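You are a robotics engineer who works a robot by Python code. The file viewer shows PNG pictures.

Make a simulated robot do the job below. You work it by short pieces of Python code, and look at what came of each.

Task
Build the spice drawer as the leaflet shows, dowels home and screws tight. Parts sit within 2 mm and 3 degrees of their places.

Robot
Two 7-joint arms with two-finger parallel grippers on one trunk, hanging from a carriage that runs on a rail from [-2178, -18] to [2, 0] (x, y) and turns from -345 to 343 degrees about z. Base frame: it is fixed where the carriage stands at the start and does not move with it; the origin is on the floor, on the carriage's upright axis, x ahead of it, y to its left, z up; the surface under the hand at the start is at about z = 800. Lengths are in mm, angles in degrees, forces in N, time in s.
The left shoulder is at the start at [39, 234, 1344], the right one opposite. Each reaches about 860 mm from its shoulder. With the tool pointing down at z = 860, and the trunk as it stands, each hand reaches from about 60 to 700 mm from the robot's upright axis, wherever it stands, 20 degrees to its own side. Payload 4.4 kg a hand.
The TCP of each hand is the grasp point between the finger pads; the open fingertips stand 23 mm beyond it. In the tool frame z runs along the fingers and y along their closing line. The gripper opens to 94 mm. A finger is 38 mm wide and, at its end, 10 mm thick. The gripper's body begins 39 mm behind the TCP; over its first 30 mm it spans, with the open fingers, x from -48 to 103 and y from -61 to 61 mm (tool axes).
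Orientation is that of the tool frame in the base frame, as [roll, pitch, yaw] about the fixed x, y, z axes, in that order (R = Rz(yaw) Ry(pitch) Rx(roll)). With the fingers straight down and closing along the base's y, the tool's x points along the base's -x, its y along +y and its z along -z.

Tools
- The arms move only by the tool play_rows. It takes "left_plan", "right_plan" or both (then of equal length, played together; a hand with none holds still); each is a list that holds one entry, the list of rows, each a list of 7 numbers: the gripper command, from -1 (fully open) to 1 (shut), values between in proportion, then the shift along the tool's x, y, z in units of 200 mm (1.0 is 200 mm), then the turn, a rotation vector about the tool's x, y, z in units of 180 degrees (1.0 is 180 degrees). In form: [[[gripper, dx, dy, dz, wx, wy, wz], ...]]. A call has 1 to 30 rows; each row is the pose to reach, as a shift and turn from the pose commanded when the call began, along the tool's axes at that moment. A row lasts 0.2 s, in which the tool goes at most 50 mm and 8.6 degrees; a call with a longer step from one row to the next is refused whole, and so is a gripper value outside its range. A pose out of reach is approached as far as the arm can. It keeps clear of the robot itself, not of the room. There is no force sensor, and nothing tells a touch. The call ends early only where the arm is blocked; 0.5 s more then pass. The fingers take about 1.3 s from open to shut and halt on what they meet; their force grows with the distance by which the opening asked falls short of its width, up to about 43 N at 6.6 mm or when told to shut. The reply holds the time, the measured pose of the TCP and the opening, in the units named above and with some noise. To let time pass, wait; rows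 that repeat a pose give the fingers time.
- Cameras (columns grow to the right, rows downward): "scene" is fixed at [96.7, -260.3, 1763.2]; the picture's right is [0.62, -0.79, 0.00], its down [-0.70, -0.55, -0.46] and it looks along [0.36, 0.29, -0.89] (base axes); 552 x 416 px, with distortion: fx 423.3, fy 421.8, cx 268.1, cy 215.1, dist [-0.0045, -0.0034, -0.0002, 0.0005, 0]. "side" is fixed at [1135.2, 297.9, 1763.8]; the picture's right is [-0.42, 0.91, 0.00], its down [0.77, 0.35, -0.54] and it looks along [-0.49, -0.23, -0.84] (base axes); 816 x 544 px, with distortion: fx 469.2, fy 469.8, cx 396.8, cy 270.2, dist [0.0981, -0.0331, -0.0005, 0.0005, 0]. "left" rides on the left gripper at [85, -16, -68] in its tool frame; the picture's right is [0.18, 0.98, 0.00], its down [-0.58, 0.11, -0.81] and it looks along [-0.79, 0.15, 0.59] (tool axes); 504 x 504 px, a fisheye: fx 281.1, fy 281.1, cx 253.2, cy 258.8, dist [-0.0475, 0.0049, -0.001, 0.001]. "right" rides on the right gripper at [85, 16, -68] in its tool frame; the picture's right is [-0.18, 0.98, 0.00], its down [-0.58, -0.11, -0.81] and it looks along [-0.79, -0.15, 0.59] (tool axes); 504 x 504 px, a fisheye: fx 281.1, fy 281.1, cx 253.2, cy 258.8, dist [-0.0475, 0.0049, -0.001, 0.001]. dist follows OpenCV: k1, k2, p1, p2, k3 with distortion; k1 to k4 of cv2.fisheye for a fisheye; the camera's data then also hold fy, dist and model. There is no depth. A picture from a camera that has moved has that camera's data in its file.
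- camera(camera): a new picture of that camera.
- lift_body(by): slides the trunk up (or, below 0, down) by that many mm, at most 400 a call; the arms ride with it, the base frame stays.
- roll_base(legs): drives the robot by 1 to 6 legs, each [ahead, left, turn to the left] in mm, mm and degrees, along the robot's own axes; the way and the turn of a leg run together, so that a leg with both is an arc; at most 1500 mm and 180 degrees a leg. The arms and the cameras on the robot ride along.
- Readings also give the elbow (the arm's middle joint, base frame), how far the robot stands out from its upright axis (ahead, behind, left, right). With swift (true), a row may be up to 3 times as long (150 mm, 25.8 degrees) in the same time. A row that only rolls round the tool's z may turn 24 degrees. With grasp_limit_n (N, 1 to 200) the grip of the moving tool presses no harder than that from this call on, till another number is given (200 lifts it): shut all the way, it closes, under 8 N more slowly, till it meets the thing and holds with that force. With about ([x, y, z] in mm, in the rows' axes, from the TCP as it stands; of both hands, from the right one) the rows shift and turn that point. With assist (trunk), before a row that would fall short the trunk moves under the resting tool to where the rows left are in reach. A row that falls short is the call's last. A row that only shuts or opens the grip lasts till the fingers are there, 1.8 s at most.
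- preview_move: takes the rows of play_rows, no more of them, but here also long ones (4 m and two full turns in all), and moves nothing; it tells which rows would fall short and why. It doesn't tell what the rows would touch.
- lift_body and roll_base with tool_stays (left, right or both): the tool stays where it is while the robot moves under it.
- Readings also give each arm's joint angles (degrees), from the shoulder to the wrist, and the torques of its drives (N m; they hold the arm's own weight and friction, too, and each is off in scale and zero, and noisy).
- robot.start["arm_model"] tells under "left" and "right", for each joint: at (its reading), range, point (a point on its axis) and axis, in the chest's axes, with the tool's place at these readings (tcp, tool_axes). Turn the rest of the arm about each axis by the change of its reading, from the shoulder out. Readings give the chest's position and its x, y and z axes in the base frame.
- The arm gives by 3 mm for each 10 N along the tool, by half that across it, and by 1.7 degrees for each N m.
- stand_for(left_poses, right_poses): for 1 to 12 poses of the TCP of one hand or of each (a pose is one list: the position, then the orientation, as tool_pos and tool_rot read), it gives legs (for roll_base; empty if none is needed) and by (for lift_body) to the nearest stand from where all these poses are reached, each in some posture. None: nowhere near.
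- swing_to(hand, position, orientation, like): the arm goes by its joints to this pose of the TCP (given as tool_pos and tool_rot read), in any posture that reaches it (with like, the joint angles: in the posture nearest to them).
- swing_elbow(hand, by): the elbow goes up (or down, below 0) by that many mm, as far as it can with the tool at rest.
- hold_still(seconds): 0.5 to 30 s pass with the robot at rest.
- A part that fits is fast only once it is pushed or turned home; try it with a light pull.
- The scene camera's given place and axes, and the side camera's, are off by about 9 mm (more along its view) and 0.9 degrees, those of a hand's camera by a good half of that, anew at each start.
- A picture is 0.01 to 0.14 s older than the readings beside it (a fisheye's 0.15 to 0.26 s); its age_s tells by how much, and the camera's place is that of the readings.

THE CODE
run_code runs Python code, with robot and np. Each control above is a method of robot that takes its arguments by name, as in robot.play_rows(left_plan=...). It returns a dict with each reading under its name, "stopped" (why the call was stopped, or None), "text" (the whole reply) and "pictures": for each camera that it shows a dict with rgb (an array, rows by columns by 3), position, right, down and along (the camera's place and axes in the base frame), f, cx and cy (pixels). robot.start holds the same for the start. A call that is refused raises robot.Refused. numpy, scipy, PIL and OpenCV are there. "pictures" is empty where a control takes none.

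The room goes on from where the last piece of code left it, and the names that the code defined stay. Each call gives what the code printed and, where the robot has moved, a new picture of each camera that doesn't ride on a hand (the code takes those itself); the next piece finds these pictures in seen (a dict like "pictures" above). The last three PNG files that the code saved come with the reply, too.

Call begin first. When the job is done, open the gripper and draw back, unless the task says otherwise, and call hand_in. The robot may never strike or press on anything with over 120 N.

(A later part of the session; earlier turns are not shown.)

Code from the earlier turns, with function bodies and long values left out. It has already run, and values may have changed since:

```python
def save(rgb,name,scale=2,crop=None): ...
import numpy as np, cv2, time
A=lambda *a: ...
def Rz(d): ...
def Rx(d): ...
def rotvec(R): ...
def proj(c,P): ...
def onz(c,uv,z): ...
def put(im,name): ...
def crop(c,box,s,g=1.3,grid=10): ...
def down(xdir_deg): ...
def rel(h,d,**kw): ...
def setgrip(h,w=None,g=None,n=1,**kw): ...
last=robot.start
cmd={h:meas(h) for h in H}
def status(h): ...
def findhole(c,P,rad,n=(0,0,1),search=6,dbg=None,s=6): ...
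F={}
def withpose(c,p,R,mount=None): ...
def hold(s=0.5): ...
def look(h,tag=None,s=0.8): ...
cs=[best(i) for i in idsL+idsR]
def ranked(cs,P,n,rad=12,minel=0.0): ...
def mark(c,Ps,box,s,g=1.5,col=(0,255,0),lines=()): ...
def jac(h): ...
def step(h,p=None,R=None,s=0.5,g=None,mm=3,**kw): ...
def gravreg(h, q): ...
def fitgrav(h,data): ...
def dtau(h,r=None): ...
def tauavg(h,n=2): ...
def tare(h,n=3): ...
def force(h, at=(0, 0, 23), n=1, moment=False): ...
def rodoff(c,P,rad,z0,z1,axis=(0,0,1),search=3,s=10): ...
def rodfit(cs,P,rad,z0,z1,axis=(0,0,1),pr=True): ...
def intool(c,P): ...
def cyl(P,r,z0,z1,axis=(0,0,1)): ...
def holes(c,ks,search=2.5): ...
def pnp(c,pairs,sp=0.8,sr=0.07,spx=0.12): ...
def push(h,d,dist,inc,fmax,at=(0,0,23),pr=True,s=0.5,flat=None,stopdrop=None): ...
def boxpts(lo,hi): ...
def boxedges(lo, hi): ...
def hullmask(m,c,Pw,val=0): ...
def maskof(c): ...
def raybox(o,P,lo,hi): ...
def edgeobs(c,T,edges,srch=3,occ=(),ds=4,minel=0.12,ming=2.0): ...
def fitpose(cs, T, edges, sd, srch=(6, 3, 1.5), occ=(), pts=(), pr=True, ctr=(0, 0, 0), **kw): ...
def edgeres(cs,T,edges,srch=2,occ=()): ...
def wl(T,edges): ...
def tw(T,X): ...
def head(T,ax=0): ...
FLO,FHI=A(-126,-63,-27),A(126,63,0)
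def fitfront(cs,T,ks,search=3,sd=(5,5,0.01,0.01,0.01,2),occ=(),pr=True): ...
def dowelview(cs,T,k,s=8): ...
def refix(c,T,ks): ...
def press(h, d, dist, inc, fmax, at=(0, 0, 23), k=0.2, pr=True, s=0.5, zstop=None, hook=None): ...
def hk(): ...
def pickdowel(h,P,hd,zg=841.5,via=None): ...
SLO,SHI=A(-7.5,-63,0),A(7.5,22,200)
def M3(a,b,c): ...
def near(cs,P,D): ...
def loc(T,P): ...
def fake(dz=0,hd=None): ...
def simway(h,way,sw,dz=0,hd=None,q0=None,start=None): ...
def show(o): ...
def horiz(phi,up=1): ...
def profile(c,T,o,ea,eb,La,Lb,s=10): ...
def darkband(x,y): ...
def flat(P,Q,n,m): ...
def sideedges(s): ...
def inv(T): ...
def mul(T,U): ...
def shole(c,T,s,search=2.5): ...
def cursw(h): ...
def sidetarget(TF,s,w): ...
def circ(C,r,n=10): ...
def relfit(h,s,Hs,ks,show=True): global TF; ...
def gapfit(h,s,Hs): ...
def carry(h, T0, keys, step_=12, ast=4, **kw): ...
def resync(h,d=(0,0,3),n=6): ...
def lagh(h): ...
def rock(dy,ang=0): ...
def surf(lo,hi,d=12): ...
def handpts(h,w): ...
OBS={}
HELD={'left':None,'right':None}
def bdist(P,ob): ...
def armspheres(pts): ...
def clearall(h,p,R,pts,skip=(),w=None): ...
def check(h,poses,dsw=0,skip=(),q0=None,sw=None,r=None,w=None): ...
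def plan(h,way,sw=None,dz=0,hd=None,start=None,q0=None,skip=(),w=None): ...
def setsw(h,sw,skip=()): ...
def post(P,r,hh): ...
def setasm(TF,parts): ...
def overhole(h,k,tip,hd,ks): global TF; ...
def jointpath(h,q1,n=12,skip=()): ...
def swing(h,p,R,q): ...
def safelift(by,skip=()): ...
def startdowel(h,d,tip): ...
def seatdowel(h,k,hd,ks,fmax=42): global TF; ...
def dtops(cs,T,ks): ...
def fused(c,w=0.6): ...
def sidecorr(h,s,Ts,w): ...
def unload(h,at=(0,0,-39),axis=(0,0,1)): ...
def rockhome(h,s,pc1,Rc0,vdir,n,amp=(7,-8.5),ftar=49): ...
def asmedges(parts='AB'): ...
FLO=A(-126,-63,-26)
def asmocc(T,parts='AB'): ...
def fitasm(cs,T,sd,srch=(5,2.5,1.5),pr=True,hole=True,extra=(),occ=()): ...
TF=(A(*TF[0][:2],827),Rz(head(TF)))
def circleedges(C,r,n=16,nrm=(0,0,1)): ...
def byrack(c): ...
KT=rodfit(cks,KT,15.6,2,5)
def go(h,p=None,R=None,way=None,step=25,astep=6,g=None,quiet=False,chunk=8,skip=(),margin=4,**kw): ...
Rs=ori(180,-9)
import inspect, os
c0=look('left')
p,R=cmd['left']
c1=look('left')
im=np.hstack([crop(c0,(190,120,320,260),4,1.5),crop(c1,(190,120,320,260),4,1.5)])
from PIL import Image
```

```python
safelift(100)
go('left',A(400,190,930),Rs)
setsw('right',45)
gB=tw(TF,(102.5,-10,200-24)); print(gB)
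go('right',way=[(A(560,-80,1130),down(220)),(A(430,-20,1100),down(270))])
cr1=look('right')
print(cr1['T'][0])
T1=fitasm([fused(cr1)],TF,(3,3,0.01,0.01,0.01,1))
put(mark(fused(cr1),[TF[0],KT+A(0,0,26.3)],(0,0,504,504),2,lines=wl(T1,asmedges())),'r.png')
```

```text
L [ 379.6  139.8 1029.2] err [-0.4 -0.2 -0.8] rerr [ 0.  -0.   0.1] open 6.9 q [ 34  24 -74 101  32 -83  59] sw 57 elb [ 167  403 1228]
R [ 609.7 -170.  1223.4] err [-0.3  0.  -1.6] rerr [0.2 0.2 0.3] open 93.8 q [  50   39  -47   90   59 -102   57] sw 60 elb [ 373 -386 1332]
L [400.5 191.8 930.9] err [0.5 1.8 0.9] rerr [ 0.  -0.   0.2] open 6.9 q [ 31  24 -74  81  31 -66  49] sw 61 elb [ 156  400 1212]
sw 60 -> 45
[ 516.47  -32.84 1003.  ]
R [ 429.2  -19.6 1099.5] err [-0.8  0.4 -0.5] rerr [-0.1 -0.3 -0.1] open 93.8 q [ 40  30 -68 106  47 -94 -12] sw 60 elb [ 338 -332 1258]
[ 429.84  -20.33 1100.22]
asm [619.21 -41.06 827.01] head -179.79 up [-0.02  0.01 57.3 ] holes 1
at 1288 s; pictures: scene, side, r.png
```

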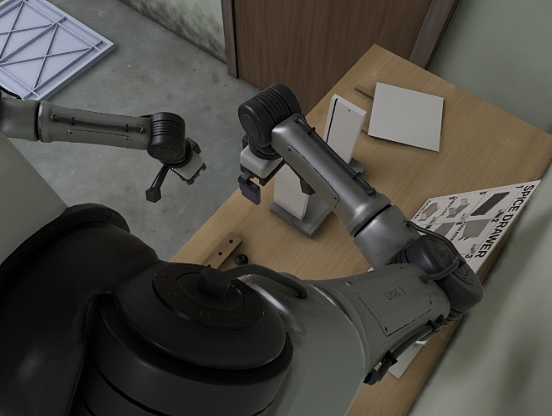

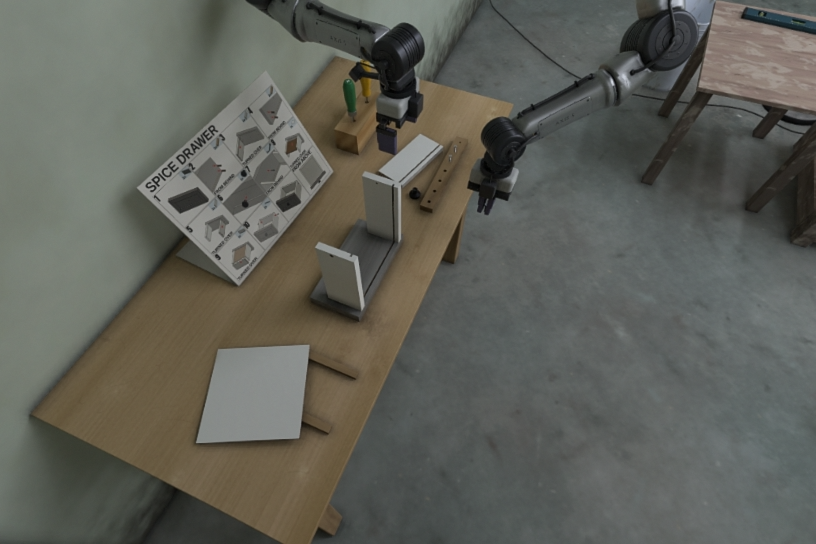

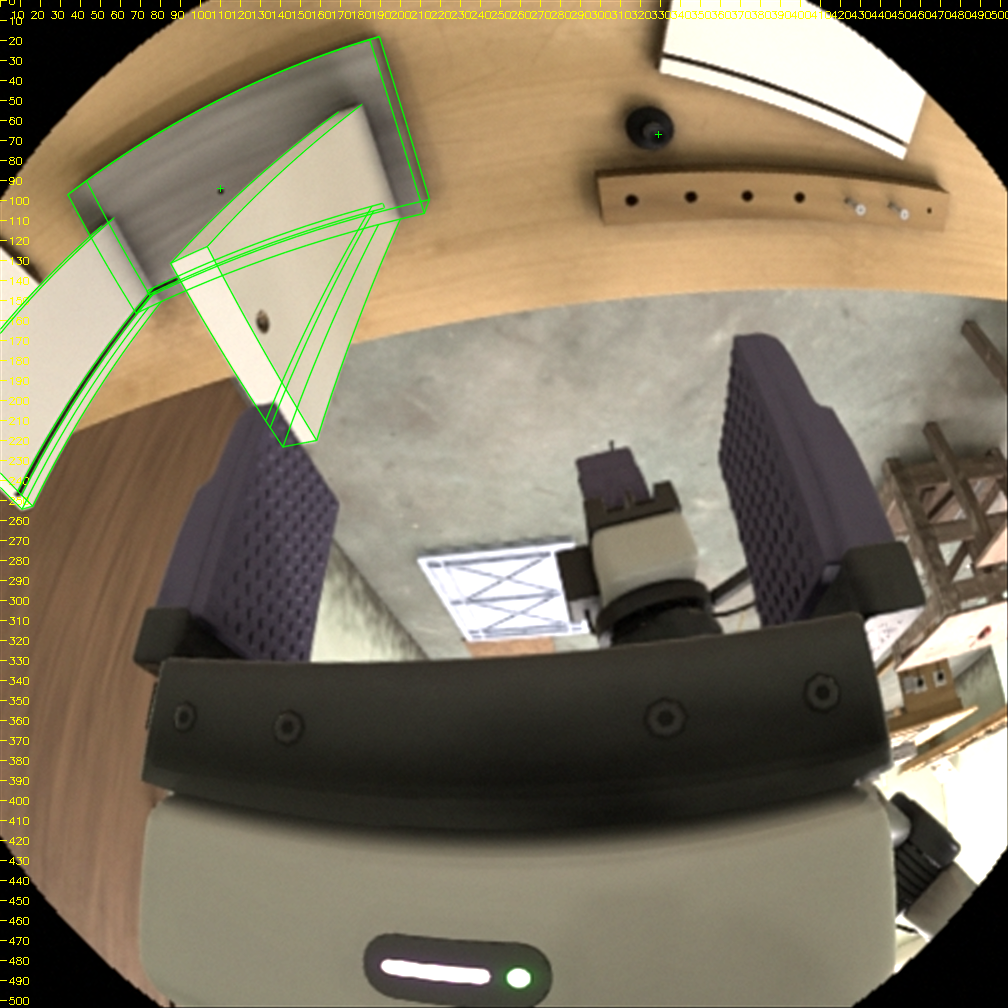

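```python
c=byrack(cr1)
ims=[mark(c,[KT+A(0,0,26.3)],(300,40,350,90),8,2.2,lines=cyl(KT,6.8,26.3,26.3))]
kv=[]
for P,hd_ in ((A(330,30,960),270),(A(345,45,905),270),(A(300,0,905),330)):
    go('right',P,down(hd_)); c=byrack(look('right')); kv.append(c)
    u,v=proj(c,KT+A(0,0,22)).round().astype(int); print(u,v)
    ims.append(mark(c,[KT+A(0,0,26.3)],(u-40,max(v-40,0),u+40,max(v-40,0)+80),5,2.2,lines=cyl(KT,6.8,26.3,26.3)))
put(np.hstack(ims),'a.png')
```

```text
4 [-0.48 -0.46  0.36] R [329.9  29.6 959.9] err [-0.1 -0.4 -0.1] rerr [-0.2 -0.2 -0.3] open 93.8 q [ 28  20 -78  94  32 -82  -6] sw 51 elb [ 280 -284 1199]
4 [-0.77 -0.15  0.47] 225 64
R [345.7  45.8 904. ] err [ 0.7  0.8 -1. ] rerr [-0.2 -0.2 -0.3] open 93.8 q [ 28  15 -79  79  31 -73 -11] sw 51 elb [ 273 -246 1189]
4 [-0.67 -0.52  0.22] 238 55
R [299.   -0.6 904.8] err [-1.  -0.6 -0.2] rerr [-0.1  0.2  0.1] open 93.8 q [ 35  22 -98  89  35 -67 -55] sw 69 elb [ 307 -290 1218]
4 [-0.25 -0.07  0.03] 216 83
at 1297 s; pictures: scene, side, a.png
```

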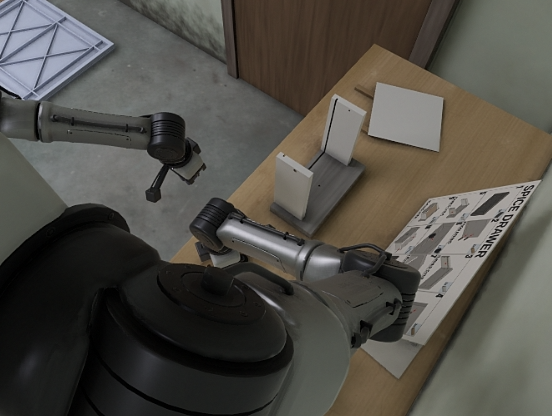

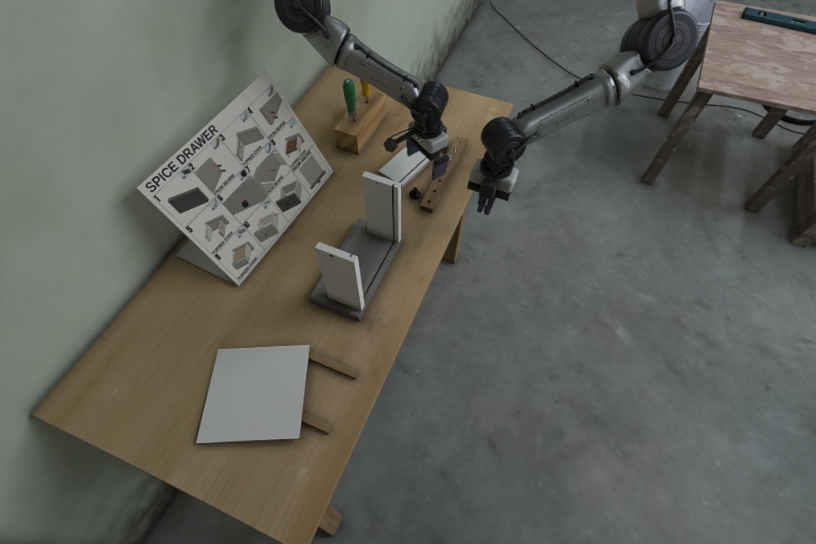

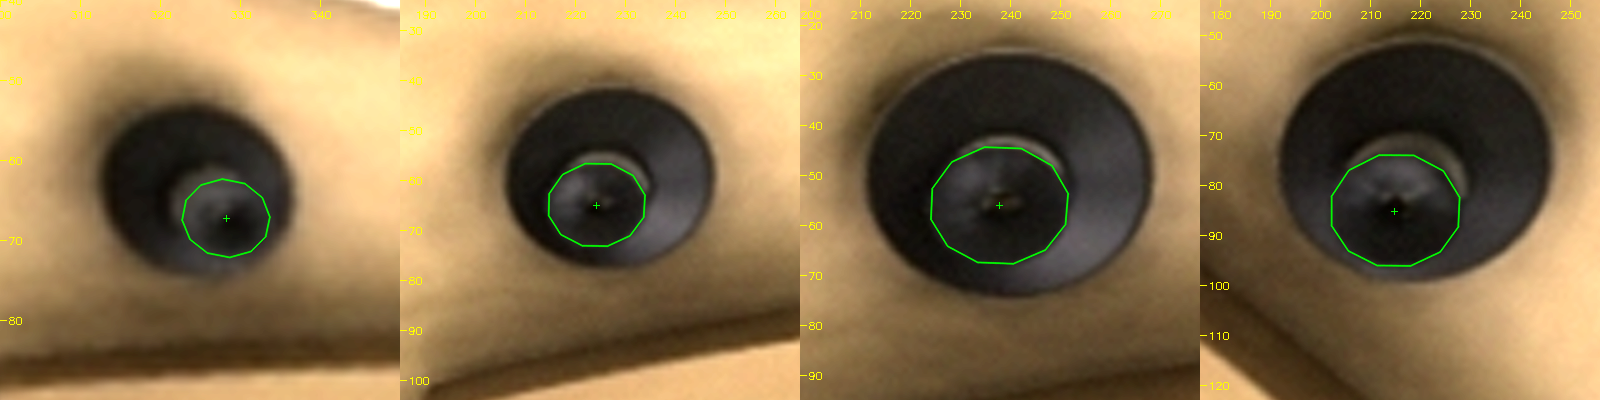

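```python
TF=T1; setasm(TF,'AB')
gB=tw(TF,(102.5,-10,200-24)); RgB=down(head(TF)+90)
go('right',way=[(A(340,0,1060),down(290)),(gB+A(-60,0,75),RgB),(gB+A(0,0,62),RgB)])
setgrip('right',45)
cr2=fused(look('right'))
T2=fitasm([cr2],TF,(3,3,0.01,0.01,0.01,1))
go('right',gB,RgB,step=12,skip=('sideB',))
cr3=fused(look('right'))
T3=fitasm([cr3],TF,(3,3,0.01,0.01,0.01,1))
put(mark(cr3,[TF[0]],(0,0,504,504),2,lines=wl(T3,asmedges())),'r.png')
```

```text
R [ 517.2  -31.3 1064.2] err [ 0.6  0.1 -0.8] rerr [ 0.1  0.4 -0.1] open 93.8 q [ 45  28 -69  87  52 -85 -25] sw 65 elb [ 364 -313 1277]
R [ 517.5  -31.3 1064. ] err [ 0.9  0.1 -1. ] rerr [-0.   0.3 -0.2] open 45.1 q [ 45  28 -69  87  52 -85 -25] sw 65 elb [ 361 -311 1275]
asm [619.11 -41.55 827.02] head -179.82 up [-0.06  0.01 57.3 ] holes 1
R [ 518.5  -32.2 1003. ] err [ 1.9 -0.8  0. ] rerr [-0.1  0.3 -0.2] open 45.1 q [ 42  24 -71  77  49 -77 -28] sw 65 elb [ 349 -297 1258]
asm [618.77 -41.61 827.01] head -179.83 up [-0.02  0.01 57.3 ] holes 1
at 1305 s; pictures: scene, side, r.png
```

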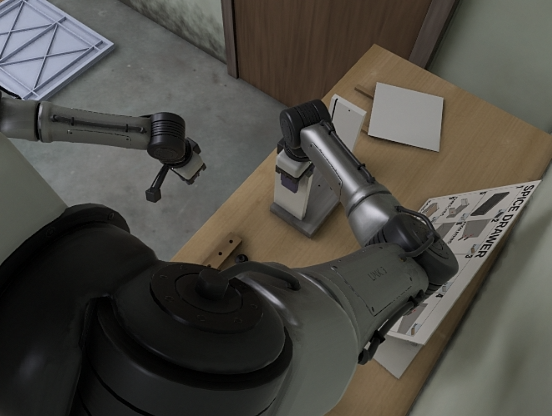

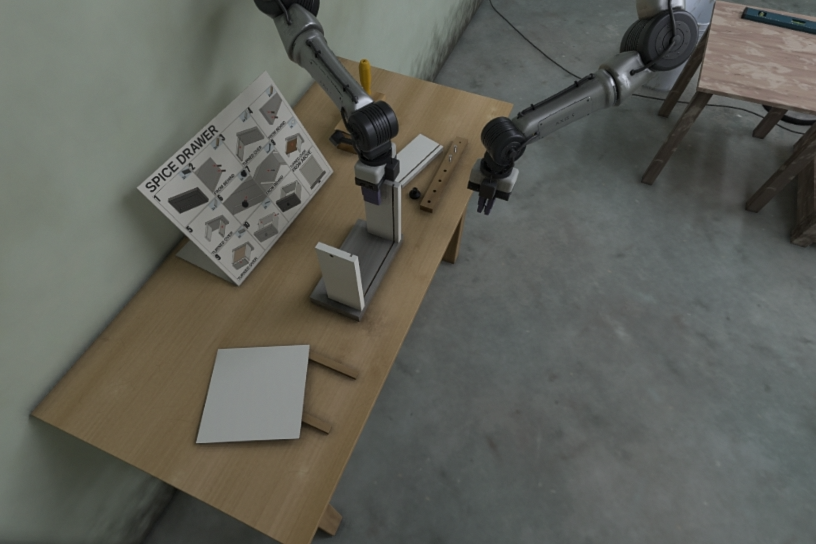

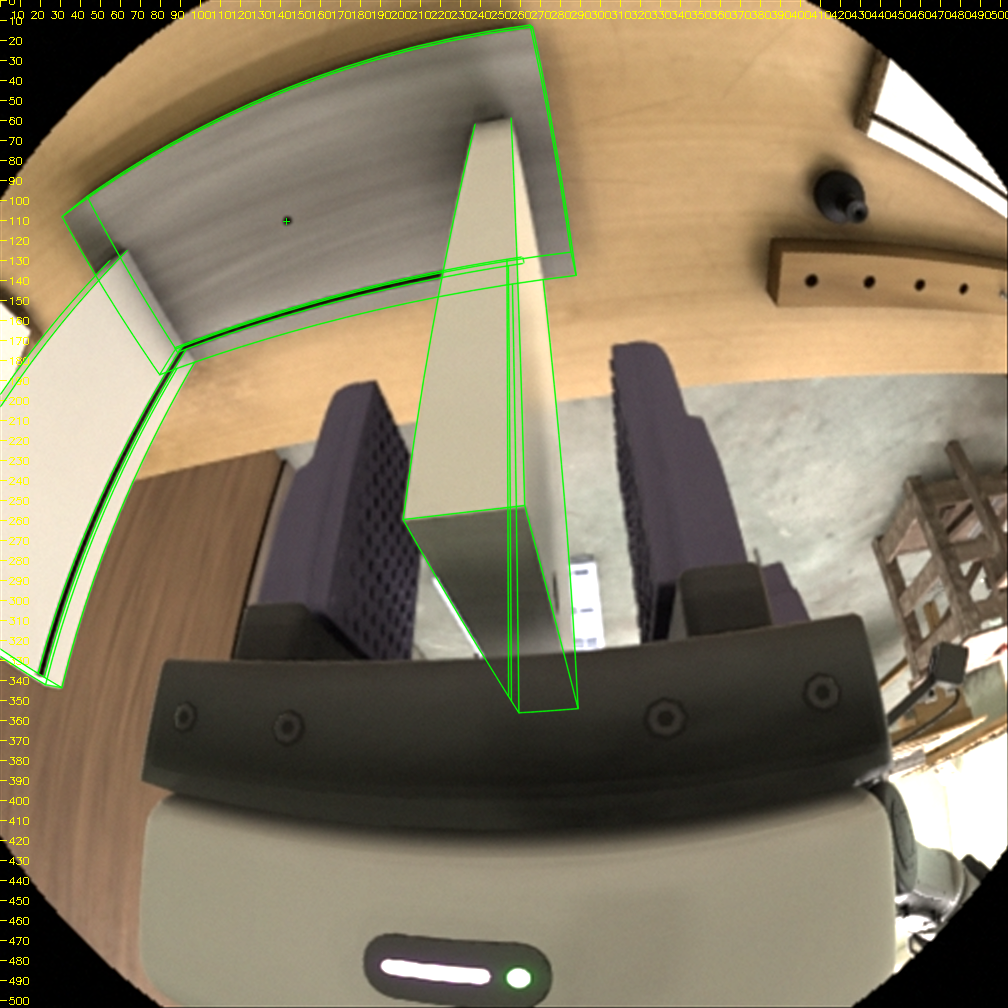

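```python
step('right',gB+A(-0.8,0,0),RgB)
setgrip('right',g=1,grasp_limit_n=200); hold(0.5)
tare('right')
c=fused(look('right')); TA=fitasm([c],T3,(3,3,0.01,0.01,0.01,1)); 
HA0=mul(inv(c['T']),TA)
for dz in (4,8,14,22):
    step('right',gB+A(-0.8,0,dz),RgB,mm=2)
    c=fused(look('right')); Tn=fitasm([c],mul(c['T'],HA0),(3,3,3,1,2,1)); HA0=mul(inv(c['T']),Tn)
    print(dz,force('right',moment=True,at=(0,0,0)).round(2),last['right_opening'],rotvec(HA0[1]).round(2))
status('right')
put(mark(c,[Tn[0]],(0,0,504,504),2,lines=wl(Tn,asmedges())),'r.png')
```

```text
R [ 517.1  -32.5 1001.9] err [ 1.3 -1.1 -1.1] rerr [-0.  0. -0.] open 15.0 q [ 42  24 -71  78  48 -77 -28] sw 65 elb [ 347 -298 1256]
asm [618.58 -41.59 827.  ] head -179.64 up [-0.03  0.02 57.3 ] holes 1
asm [616.69 -41.74 829.22] head -179.85 up [ 0.32 -0.05 57.3 ] holes 1
4 [-0.48 -0.73 -4.73  0.06  0.04 -0.04] 15.0 [-127.39 -127.12   -0.19]
asm [614.48 -41.33 831.33] head -179.83 up [ 1.17 -0.12 57.29] holes 1
8 [-0.05  0.06 -6.99 -0.09  0.56 -0.01] 15.0 [127.33 127.17   0.05]
WARN cmd off [-2.1 -0.5 -3.4]
asm [610.85 -41.18 833.81] head -179.90 up [ 1.63 -0.28 57.28] holes 1
14 [-0.55 -0.17 -8.02  0.02  0.7   0.01] 15.0 [127.28 127.12   0.08]
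asm [617.58 -40.53 847.8 ] head -179.88 up [ 0.15 -0.31 57.3 ] holes 1
22 [-1.15 -0.38 -7.87  0.02  0.64 -0.  ] 15.0 [127.27 127.12   0.08]
R [ 515.7  -31.  1025.8] err [-0.1  0.4  0.8] rerr [ 0.2  0.1 -0.1] open 15.0 q [ 43  26 -71  81  50 -80 -26] sw 66 elb [ 352 -304 1268]
at 1319 s; pictures: scene, side, r.png
```

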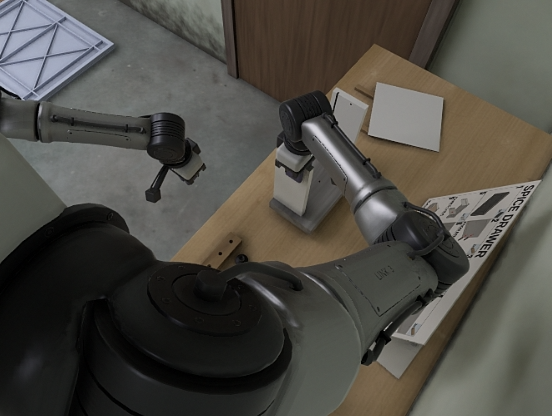

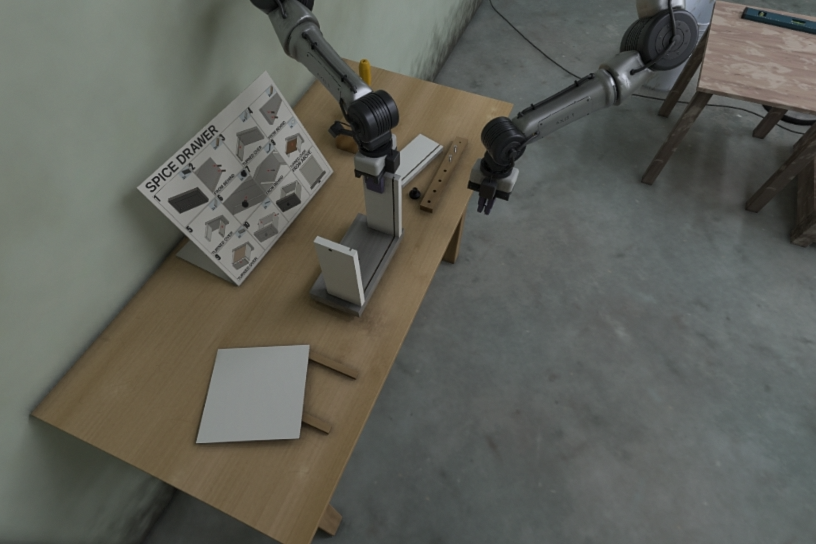

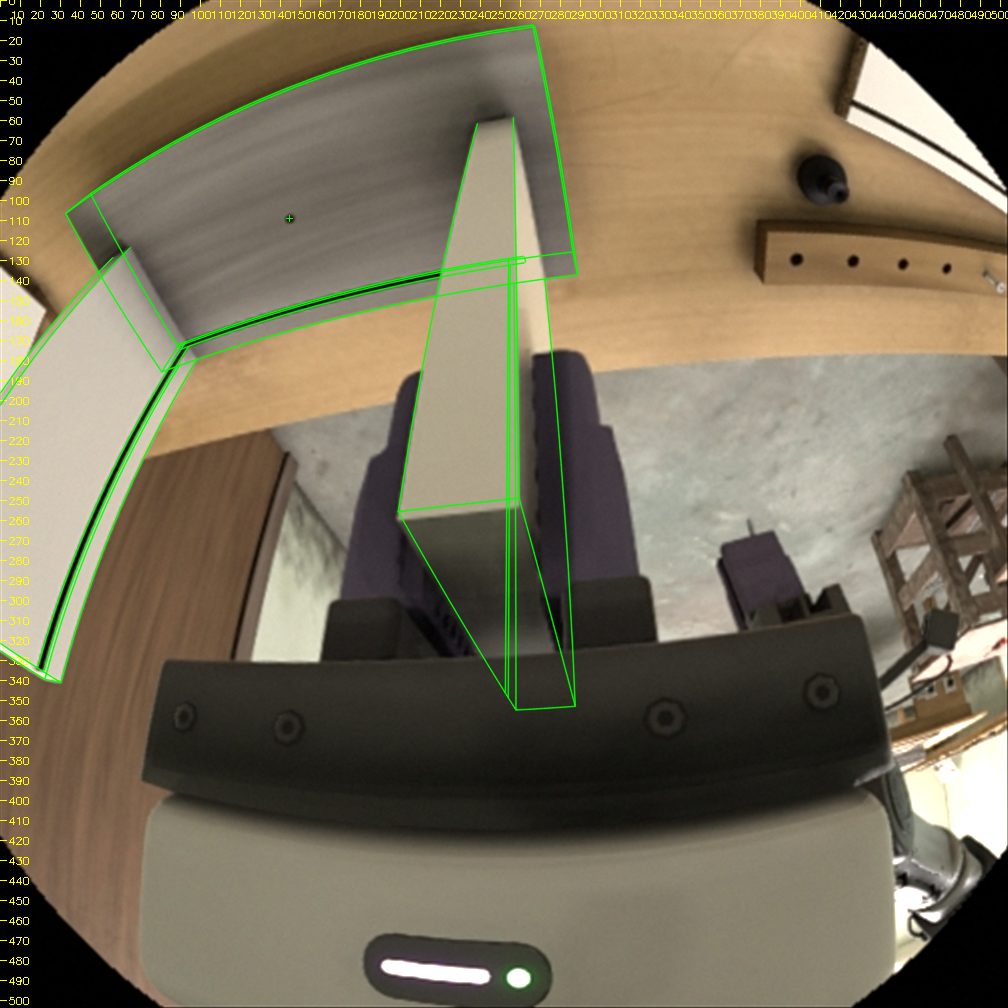

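```python
HA=HA0
for k in ('front','sideA','sideB'): del OBS[k]
def asmpts(): return np.vstack([surf(FLO,FHI,14),surf(SLO,SHI,20)+A(102.5,0,0),surf(SLO,SHI,20)-A(102.5,0,0)])
HELD['right']=tw(HA,asmpts())
Tc=mul(cmd['right'],HA); print(Tc[0],head(Tc))
R180=Rz(180)
Tc=carry('right',Tc,[(A(617,-41,876),Tc[1]),(A(KT[0],KT[1],876),R180)],step_=14)
c=fused(look('right')); Tn=fitasm([c],mul(c['T'],HA),(3,3,3,1,2,1))
print(force('right',moment=True,at=(0,0,0)).round(2))
put(mark(c,[Tn[0]],(0,0,504,504),2,lines=wl(Tn,asmedges())),'r.png')
```

```text
[617.85 -40.84 847.92] -179.71976010710344
R [ 241.1   -1.  1053.2] err [0.5 0.7 0.3] rerr [0.3 0.1 0.2] open 15.0 q [ 26  27 -82 121  30 -97   8] sw 48 elb [ 267 -330 1204]
asm [342.38 -11.05 875.83] head -179.89 up [ 0.17 -0.23 57.3 ] holes 1
[-0.22 -1.09 -7.02  0.17  0.74  0.  ]
at 1326 s; pictures: scene, side, r.png
```

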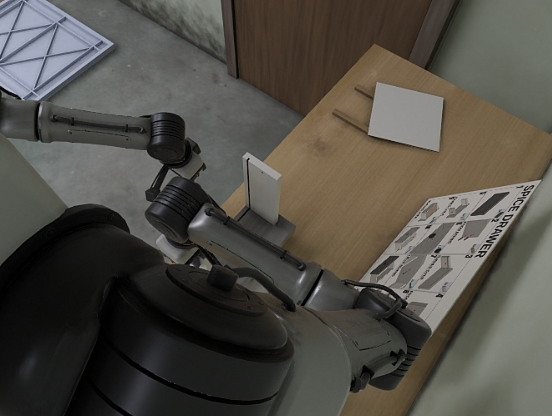

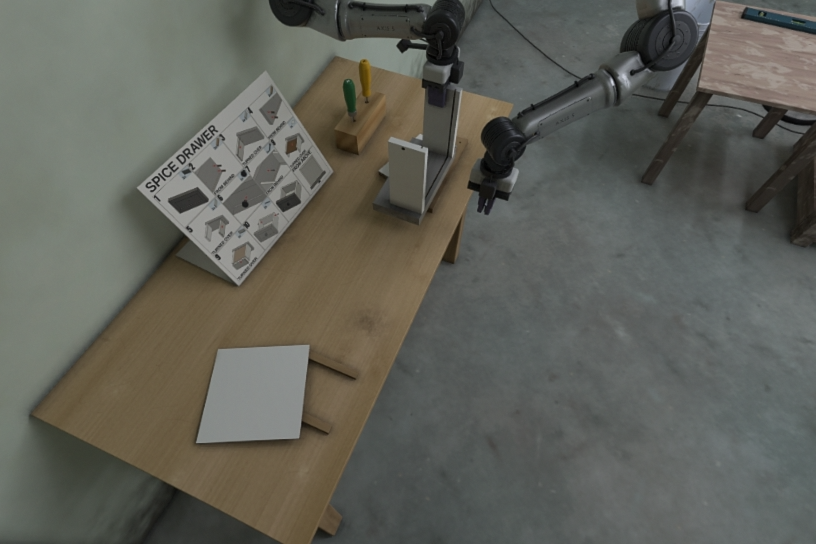

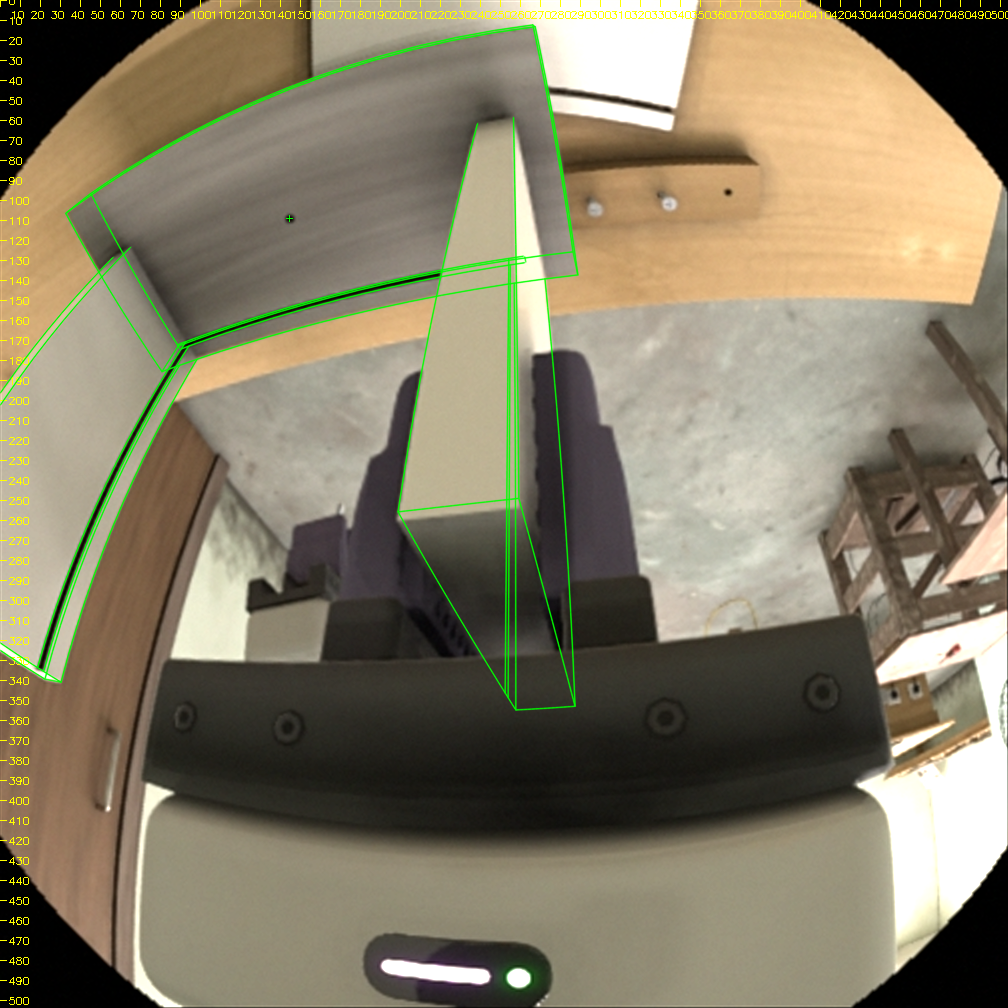

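```python
print({k:v.round(1) for k,v in F.items()})
c_ov=c
vs=[byrack(cr1)]+kv
print()
ims=[]
for cc in vs+[c_ov]:
    for P in (A(121,35,818.2),):
        uv=proj(cc,P)
        if (uv>10).all() and (uv<494).all():
            o=findhole(cc,P,2.0,search=4); print(cc['id'],{k:(np.round(v,2)) for k,v in o.items() if k in('rms','r','score','uv','P')}, onz(cc,o['uv'],818.2))
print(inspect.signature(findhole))
r=ranked(cs,A(161,35,818),6); print([x['id'] for x in r])
```

```text
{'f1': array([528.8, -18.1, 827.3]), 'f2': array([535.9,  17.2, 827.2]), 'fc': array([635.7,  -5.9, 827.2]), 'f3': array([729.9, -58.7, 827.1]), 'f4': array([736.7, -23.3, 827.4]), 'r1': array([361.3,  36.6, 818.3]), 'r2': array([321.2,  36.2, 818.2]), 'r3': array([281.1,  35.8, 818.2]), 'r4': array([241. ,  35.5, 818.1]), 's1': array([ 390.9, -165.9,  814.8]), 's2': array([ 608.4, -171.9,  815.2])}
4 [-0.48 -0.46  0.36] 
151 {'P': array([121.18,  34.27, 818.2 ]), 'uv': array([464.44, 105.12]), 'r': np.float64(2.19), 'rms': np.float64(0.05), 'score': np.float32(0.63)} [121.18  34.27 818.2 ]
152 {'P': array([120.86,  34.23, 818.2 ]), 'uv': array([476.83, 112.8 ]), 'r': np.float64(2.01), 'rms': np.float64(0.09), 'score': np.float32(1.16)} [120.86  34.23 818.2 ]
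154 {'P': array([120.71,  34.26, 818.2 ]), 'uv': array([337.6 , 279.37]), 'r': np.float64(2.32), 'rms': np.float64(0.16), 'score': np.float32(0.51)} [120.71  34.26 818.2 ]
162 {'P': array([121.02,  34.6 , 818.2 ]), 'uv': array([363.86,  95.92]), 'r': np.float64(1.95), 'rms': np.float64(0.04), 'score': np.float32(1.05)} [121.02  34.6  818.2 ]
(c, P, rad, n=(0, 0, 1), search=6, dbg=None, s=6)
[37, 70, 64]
at 1326 s; pictures: none, as the robot has not moved
```

```python
F['r7']=A(120.88,34.25,818.2)
def asm_now(pr=True):
    c=fused(look('right')); o=findhole(c,F['r7'],2.0,search=3)
    d=F['r7']-o['P']; c=withpose(c,c['T'][0]+d,c['T'][1])
    T=fitasm([c],mul(c['T'],HA),(3,3,3,1,2,1),pr=False)
    if pr: print('d',d.round(2),'asm',T[0].round(2),'head %.2f'%head(T),'up',(T[1][:,2]*57.3).round(2))
    return T,c
rel('right',A(0.4,-0.6,-16),step=6)
for i in range(2):
    T,c=asm_now()
    Tt=(A(KT[0],KT[1],851),R180)
    dT=mul(Tt,inv(T)); step('right',*mul(dT,cmd['right']),mm=5)
T,c=asm_now()
print(force('right',moment=True,at=(0,0,0)).round(2))
put(mark(c,[T[0]],(0,0,504,260),2.5,lines=wl(T,asmedges())),'r.png')
```

```text
R [ 241.2   -2.2 1036.5] err [ 0.2  0.1 -0.4] rerr [0.2 0.1 0.2] open 15.0 q [ 26  27 -83 119  29 -94   7] sw 48 elb [ 267 -329 1202]
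d [-0.54 -0.38  0.  ] asm [342.45 -11.93 859.89] head -179.89 up [ 0.13 -0.16 57.3 ]
d [-0.5  -0.38  0.  ] asm [343.29 -13.8  851.65] head 179.56 up [-0.18  0.27 57.3 ]
d [-0.47 -0.8   0.  ] asm [342.52 -12.48 850.51] head -179.96 up [ 0.19  0.   57.3 ]
[ 0.02 -0.26 -7.27  0.    0.77  0.01]
at 1332 s; pictures: scene, side, r.png
```

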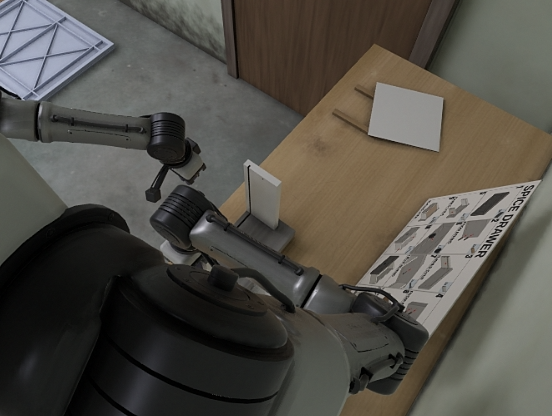

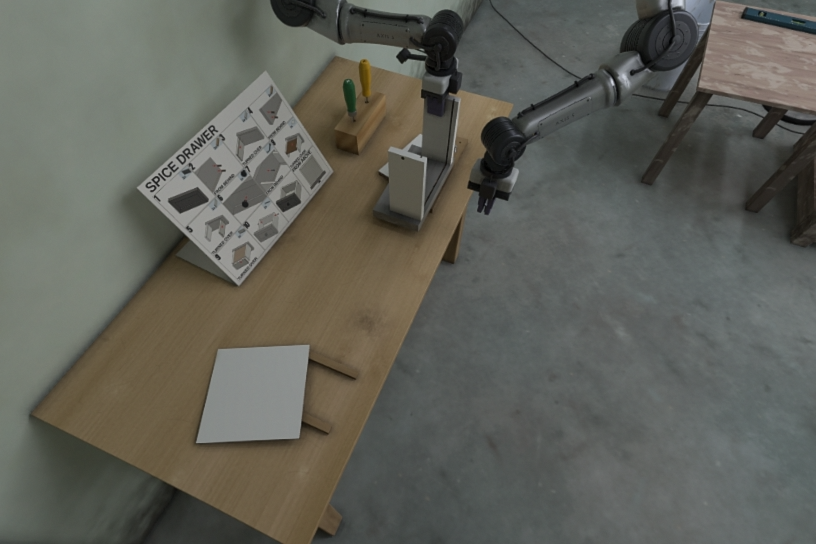

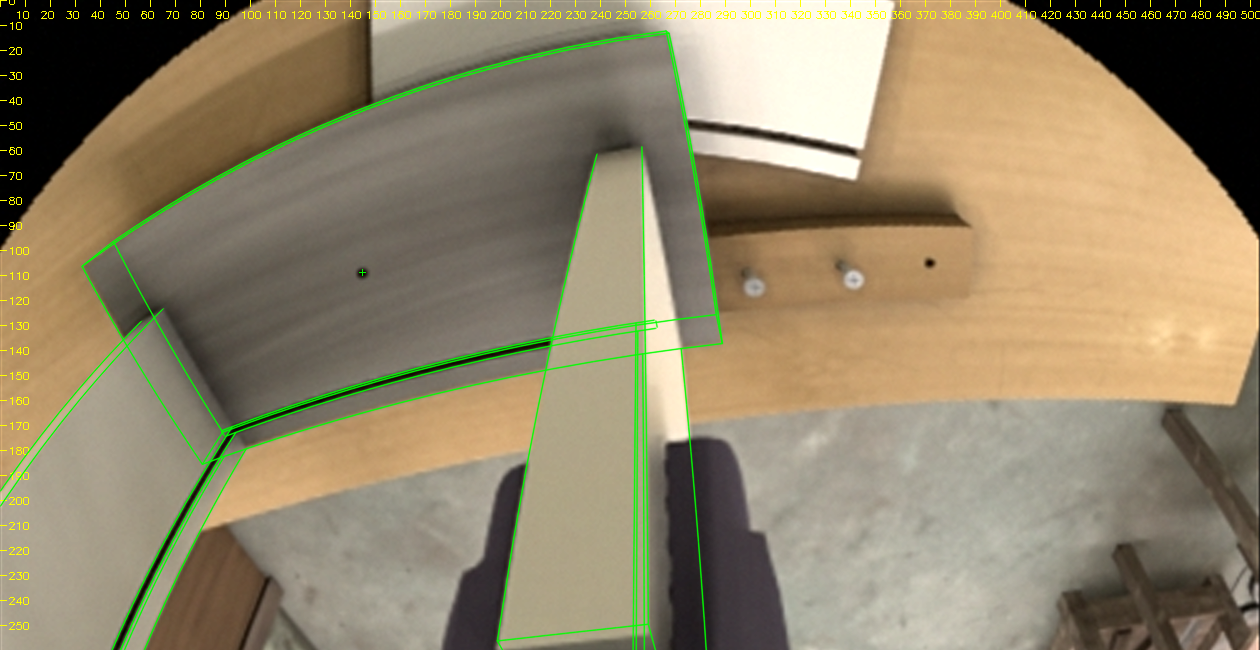

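```python
p,R=cmd['right']; p=p+A(0.25,0.45,0)
for i in range(8):
    p=p+A(0,0,-2 if i<2 else -1.3)
    step('right',p,R); T,c=asm_now(); f=force('right',moment=True,at=(0,0,0)); print('   ',i,f.round(2))
    if f[2]>-4: break
```

```text
d [-0.33 -0.04  0.  ] asm [342.5  -11.43 848.5 ] head -179.86 up [ 0.17 -0.04 57.3 ]
    0 [-0.31 -1.09 -7.03  0.16  0.75 -0.01]
d [-0.01 -0.24  0.  ] asm [342.89 -11.8  846.29] head -179.89 up [ 0.25  0.05 57.3 ]
    1 [ 0.13 -0.48 -7.24  0.06  0.79  0.01]
d [0.08 0.04 0.  ] asm [342.8  -11.3  844.95] head -179.91 up [ 0.28  0.05 57.3 ]
    2 [ 0.52  0.35 -7.35 -0.01  0.85  0.05]
d [-0.3   0.11  0.  ] asm [343.9  -10.79 844.43] head -179.83 up [-0.14 -0.15 57.3 ]
    3 [ 0.03  0.04 -5.81  0.13  0.6   0.06]
d [-0.66  0.48  0.  ] asm [343.78 -10.41 843.87] head -179.82 up [-0.19 -0.16 57.3 ]
    4 [-0.77  0.67 -3.15 -0.06  0.68  0.04]
at 1341 s; pictures: scene, side
```

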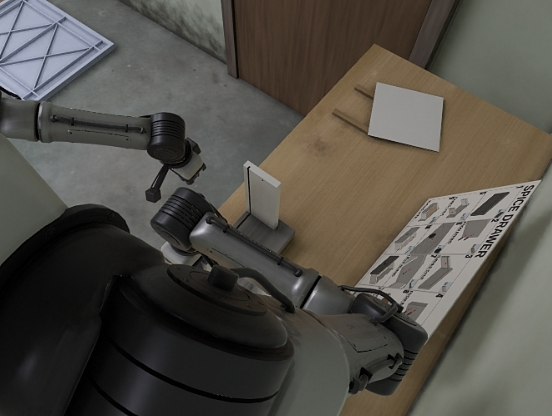

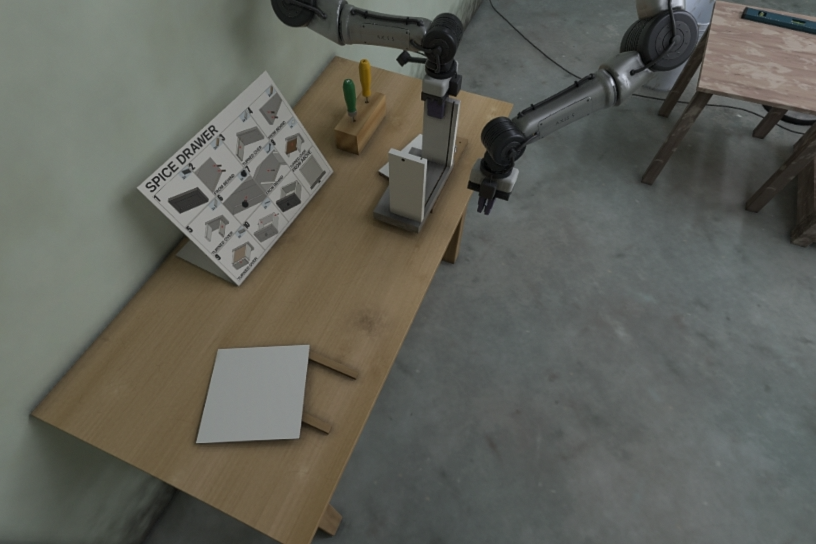

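```python
p,R=cmd['right']
step('right',p+A(0,0,6),R,mm=2)
go('right',p+A(0,0,32),R,step=8,skip=('knob','rack'))
go('right',p+A(165,0,32),R,step=15)
c=byrack(look('right'))
u,v=proj(c,KT+A(0,0,18)).round().astype(int); print(u,v)
def knobfit(cs,P0,z=9.0,r=15.5):
    return [findhole(c,A(P0[0],P0[1],800+z),r,search=3) for c in cs]
for zz in (6,9,12):
    print(zz,[(o['P'][:2].round(2),round(o['r'],2),round(o['rms'],2)) for o in knobfit(kv+[byrack(cr3),c],KT,zz)])
put(np.hstack([mark(c,[KT+A(0,0,26.3)],(u-30,v-30,u+30,v+30),8,2.2,lines=cyl(KT,6.8,26.3,26.3)),cv2.resize(c['rgb'],(480,480))]),'a.png')
```

```text
R [ 242.2    0.1 1052.3] err [1.  1.2 0.7] rerr [ 0.   0.2 -0.3] open 15.0 q [ 26  26 -82 120  30 -97   7] sw 47 elb [ 268 -325 1202]
R [ 407.3   -1.1 1051.7] err [ 1.1 -0.   0.1] rerr [ 0.   0.2 -0.2] open 15.0 q [ 38  27 -74 102  44 -88 -10] sw 61 elb [ 330 -317 1247]
4 [-0.33  0.29  0.67] 313 61
4 [-0.22 -0.19  0.19] 6 [(array([343.03, -11.87]), np.float64(15.76), np.float64(1.19)), (array([343.34, -12.22]), np.float64(15.57), np.float64(1.55)), (array([342.62, -11.62]), np.float64(15.9), np.float64(0.34)), (array([345.01, -13.45]), np.float64(14.84), np.float64(1.14)), (array([342.63, -11.39]), np.float64(15.85), np.float64(0.24))]
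4 [-0.22 -0.19  0.19] 9 [(array([342.39, -12.04]), np.float64(15.68), np.float64(0.13)), (array([342.64, -12.05]), np.float64(15.61), np.float64(0.12)), (array([343.03, -12.45]), np.float64(15.61), np.float64(0.34)), (array([344.96, -13.02]), np.float64(16.36), np.float64(0.82)), (array([343.11, -12.11]), np.float64(15.7), np.float64(0.24))]
4 [-0.22 -0.19  0.19] 12 [(array([341.98, -12.61]), np.float64(15.46), np.float64(0.13)), (array([342.35, -12.53]), np.float64(15.31), np.float64(0.11)), (array([343.44, -13.28]), np.float64(15.32), np.float64(0.33)), (array([346.34, -13.89]), np.float64(16.46), np.float64(0.95)), (array([343.58, -12.82]), np.float64(15.54), np.float64(0.22))]
at 1348 s; pictures: scene, side, a.png
```

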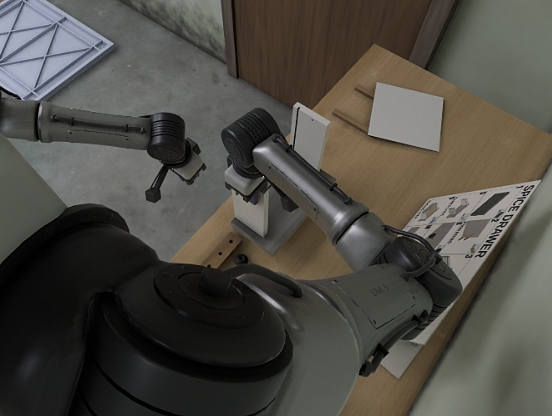

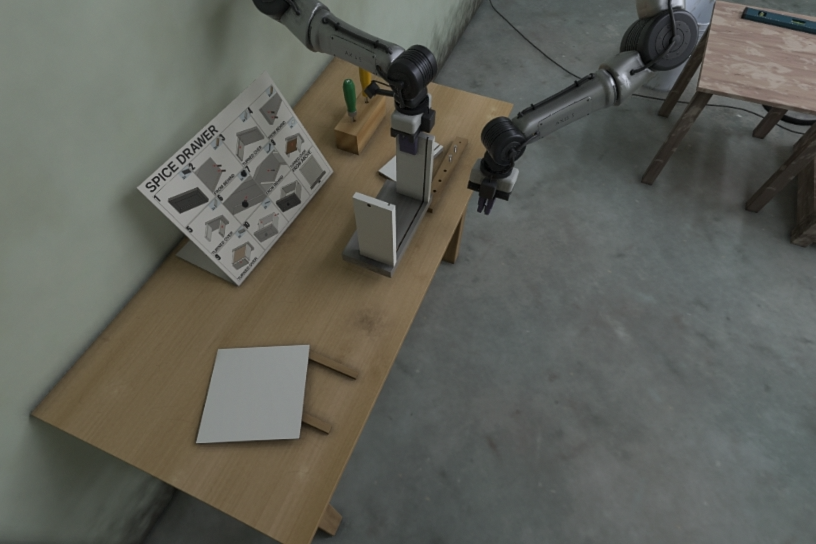

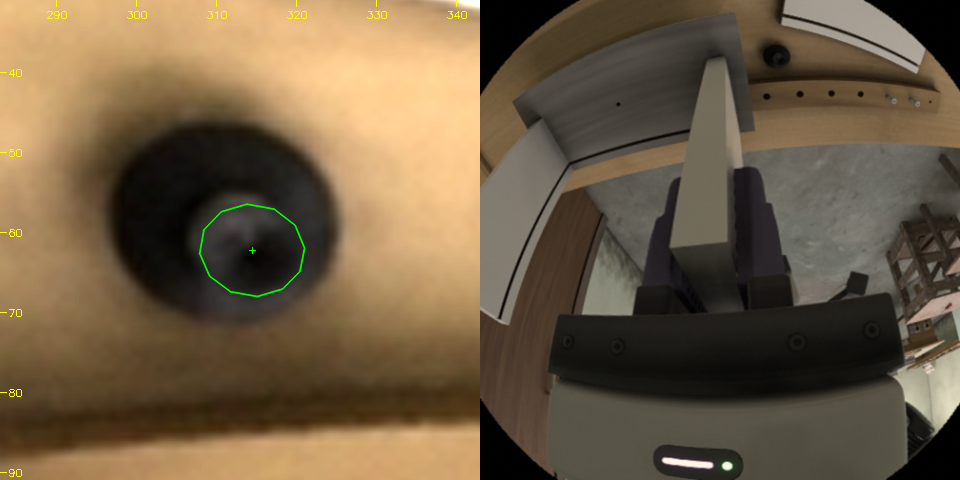

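```python
KT=A(342.8,-11.9,800)
p,R=cmd['right']
go('right',p+A(-165,0,0),R,step=15)
Tc=mul(cmd['right'],HA)
Rt=Rx(-0.8)@R180
carry('right',Tc,[(A(KT[0],KT[1],856),Rt)],step_=5,skip=('knob','rack'))
T,c=asm_now()
p,R=cmd['right']; p=p+A(KT[0]-0.5-T[0][0],KT[1]-0.7-T[0][1],849-T[0][2])
step('right',p,R); T,c=asm_now()
for i in range(8):
    p=p+A(np.clip(KT[0]-0.4-T[0][0],-0.6,0.6)*0.7,np.clip(KT[1]-0.5-T[0][1],-0.6,0.6)*0.7,-1.3)
    step('right',p,R); T,c=asm_now(); f=force('right',moment=True,at=(0,0,0)); print('   ',i,f.round(2))
    if f[2]>-5: break
```

```text
R [ 241.2   -1.  1052.2] err [-0.   0.1  0.6] rerr [0.  0.1 0. ] open 15.0 q [ 27  27 -83 121  30 -96   8] sw 48 elb [ 273 -326 1206]
R [ 241.2    1.6 1031.9] err [ 0.5  0.7 -0.9] rerr [-0.3  0.1 -0. ] open 15.0 q [ 26  26 -84 117  29 -95   7] sw 48 elb [ 268 -322 1201]
d [-0.14 -0.4   0.  ] asm [342.32 -13.37 855.55] head 179.88 up [ 0.22  1.12 57.29]
d [-0.25 -0.04  0.  ] asm [342.21 -12.52 849.34] head 179.95 up [ 0.18  1.13 57.29]
d [-0.71 -0.07  0.  ] asm [341.96 -12.11 847.84] head 179.94 up [ 0.2   1.14 57.29]
    0 [ 0.03 -0.02 -6.92 -0.01  0.8   0.03]
d [-0.99 -0.35  0.  ] asm [342.13 -12.49 846.54] head 179.91 up [ 0.16  1.07 57.29]
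    1 [ 0.13 -0.97 -6.96  0.19  0.8   0.04]
d [-1.12 -0.03  0.  ] asm [343.23 -11.97 845.8 ] head 179.97 up [-0.2   0.94 57.29]
    2 [ 1.09  0.46 -6.57  0.1   0.71  0.  ]
d [-1.07  0.03  0.  ] asm [342.76 -11.73 845.03] head 179.88 up [-0.26  0.8  57.29]
    3 [ 1.74  0.84 -3.06 -0.08  0.67 -0.01]
at 1364 s; pictures: scene, side
```

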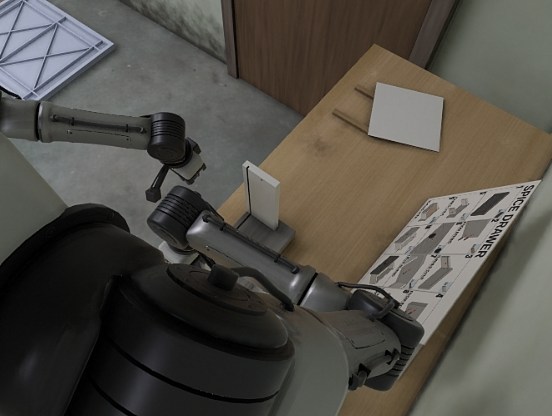

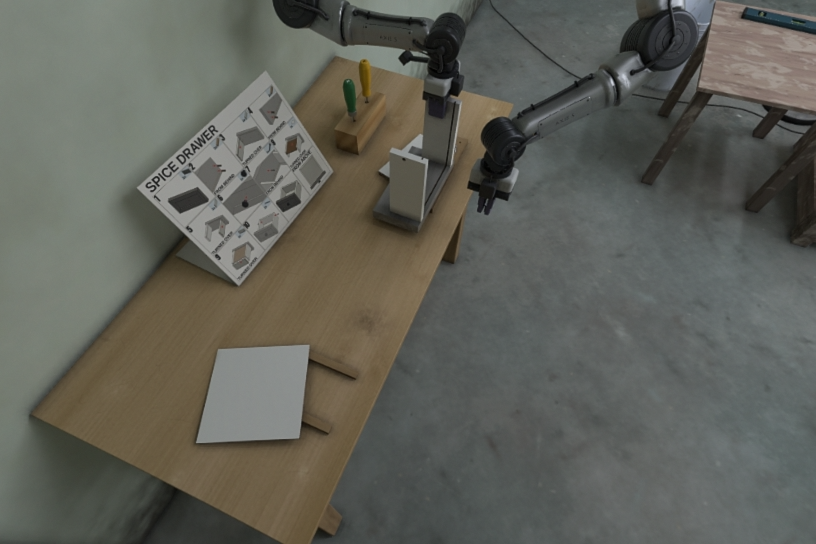

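```python
piv=A(340,51,818.2); p,R=cmd['right']
Q=Rx(0.8); step('right',piv+Q@(p-piv)+A(0.5,0,-1.0),Q@R,mm=1.5)
T,c=asm_now(); print(force('right',moment=True,at=(0,0,0)).round(2))
setgrip('right',g=1,grasp_limit_n=8); T,c=asm_now(); print(force('right',moment=True,at=(0,0,0)).round(2))
setgrip('right',24); hold(0.5); T,c=asm_now()
setgrip('right',44); T,c=asm_now()
put(mark(c,[T[0]],(0,0,504,360),2.2,lines=wl(T,asmedges())),'r.png')
```

```text
d [-0.95  0.32  0.  ] asm [342.76 -11.7  843.81] head 179.84 up [-0.15 -0.12 57.3 ]
[-2.    0.85  1.07 -0.09  0.61 -0.02]
R [ 240.9   -2.3 1021.5] err [-0.4 -0.8  2.2] rerr [ 0.2 -0.7 -0. ] open 15.4 q [ 26  27 -84 116  27 -92   7] sw 48 elb [ 263 -328 1198]
d [-1.05  0.26  0.  ] asm [342.88 -11.49 843.8 ] head 179.92 up [-0.16 -0.2  57.3 ]
[-1.54 -2.37  1.46  0.41  0.45  0.02]
R [ 241.1   -0.4 1020.2] err [-0.2  1.1  0.9] rerr [ 0.2  0.  -0.1] open 24.0 q [ 25  27 -84 116  28 -92   7] sw 48 elb [ 266 -327 1198]
d [-0.44 -0.14  0.  ] asm [344.18 -13.71 844.35] head 179.73 up [-0.01 -1.82 57.27]
R [ 241.2   -0.5 1020.3] err [-0.1  1.   1. ] rerr [ 0.2  0.  -0.1] open 43.9 q [ 25  27 -84 116  28 -92   7] sw 48 elb [ 266 -327 1198]
d [-0.45 -0.19  0.  ] asm [344.17 -13.77 844.32] head 179.73 up [-0.   -1.82 57.27]
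at 1372 s; pictures: scene, side, r.png
```

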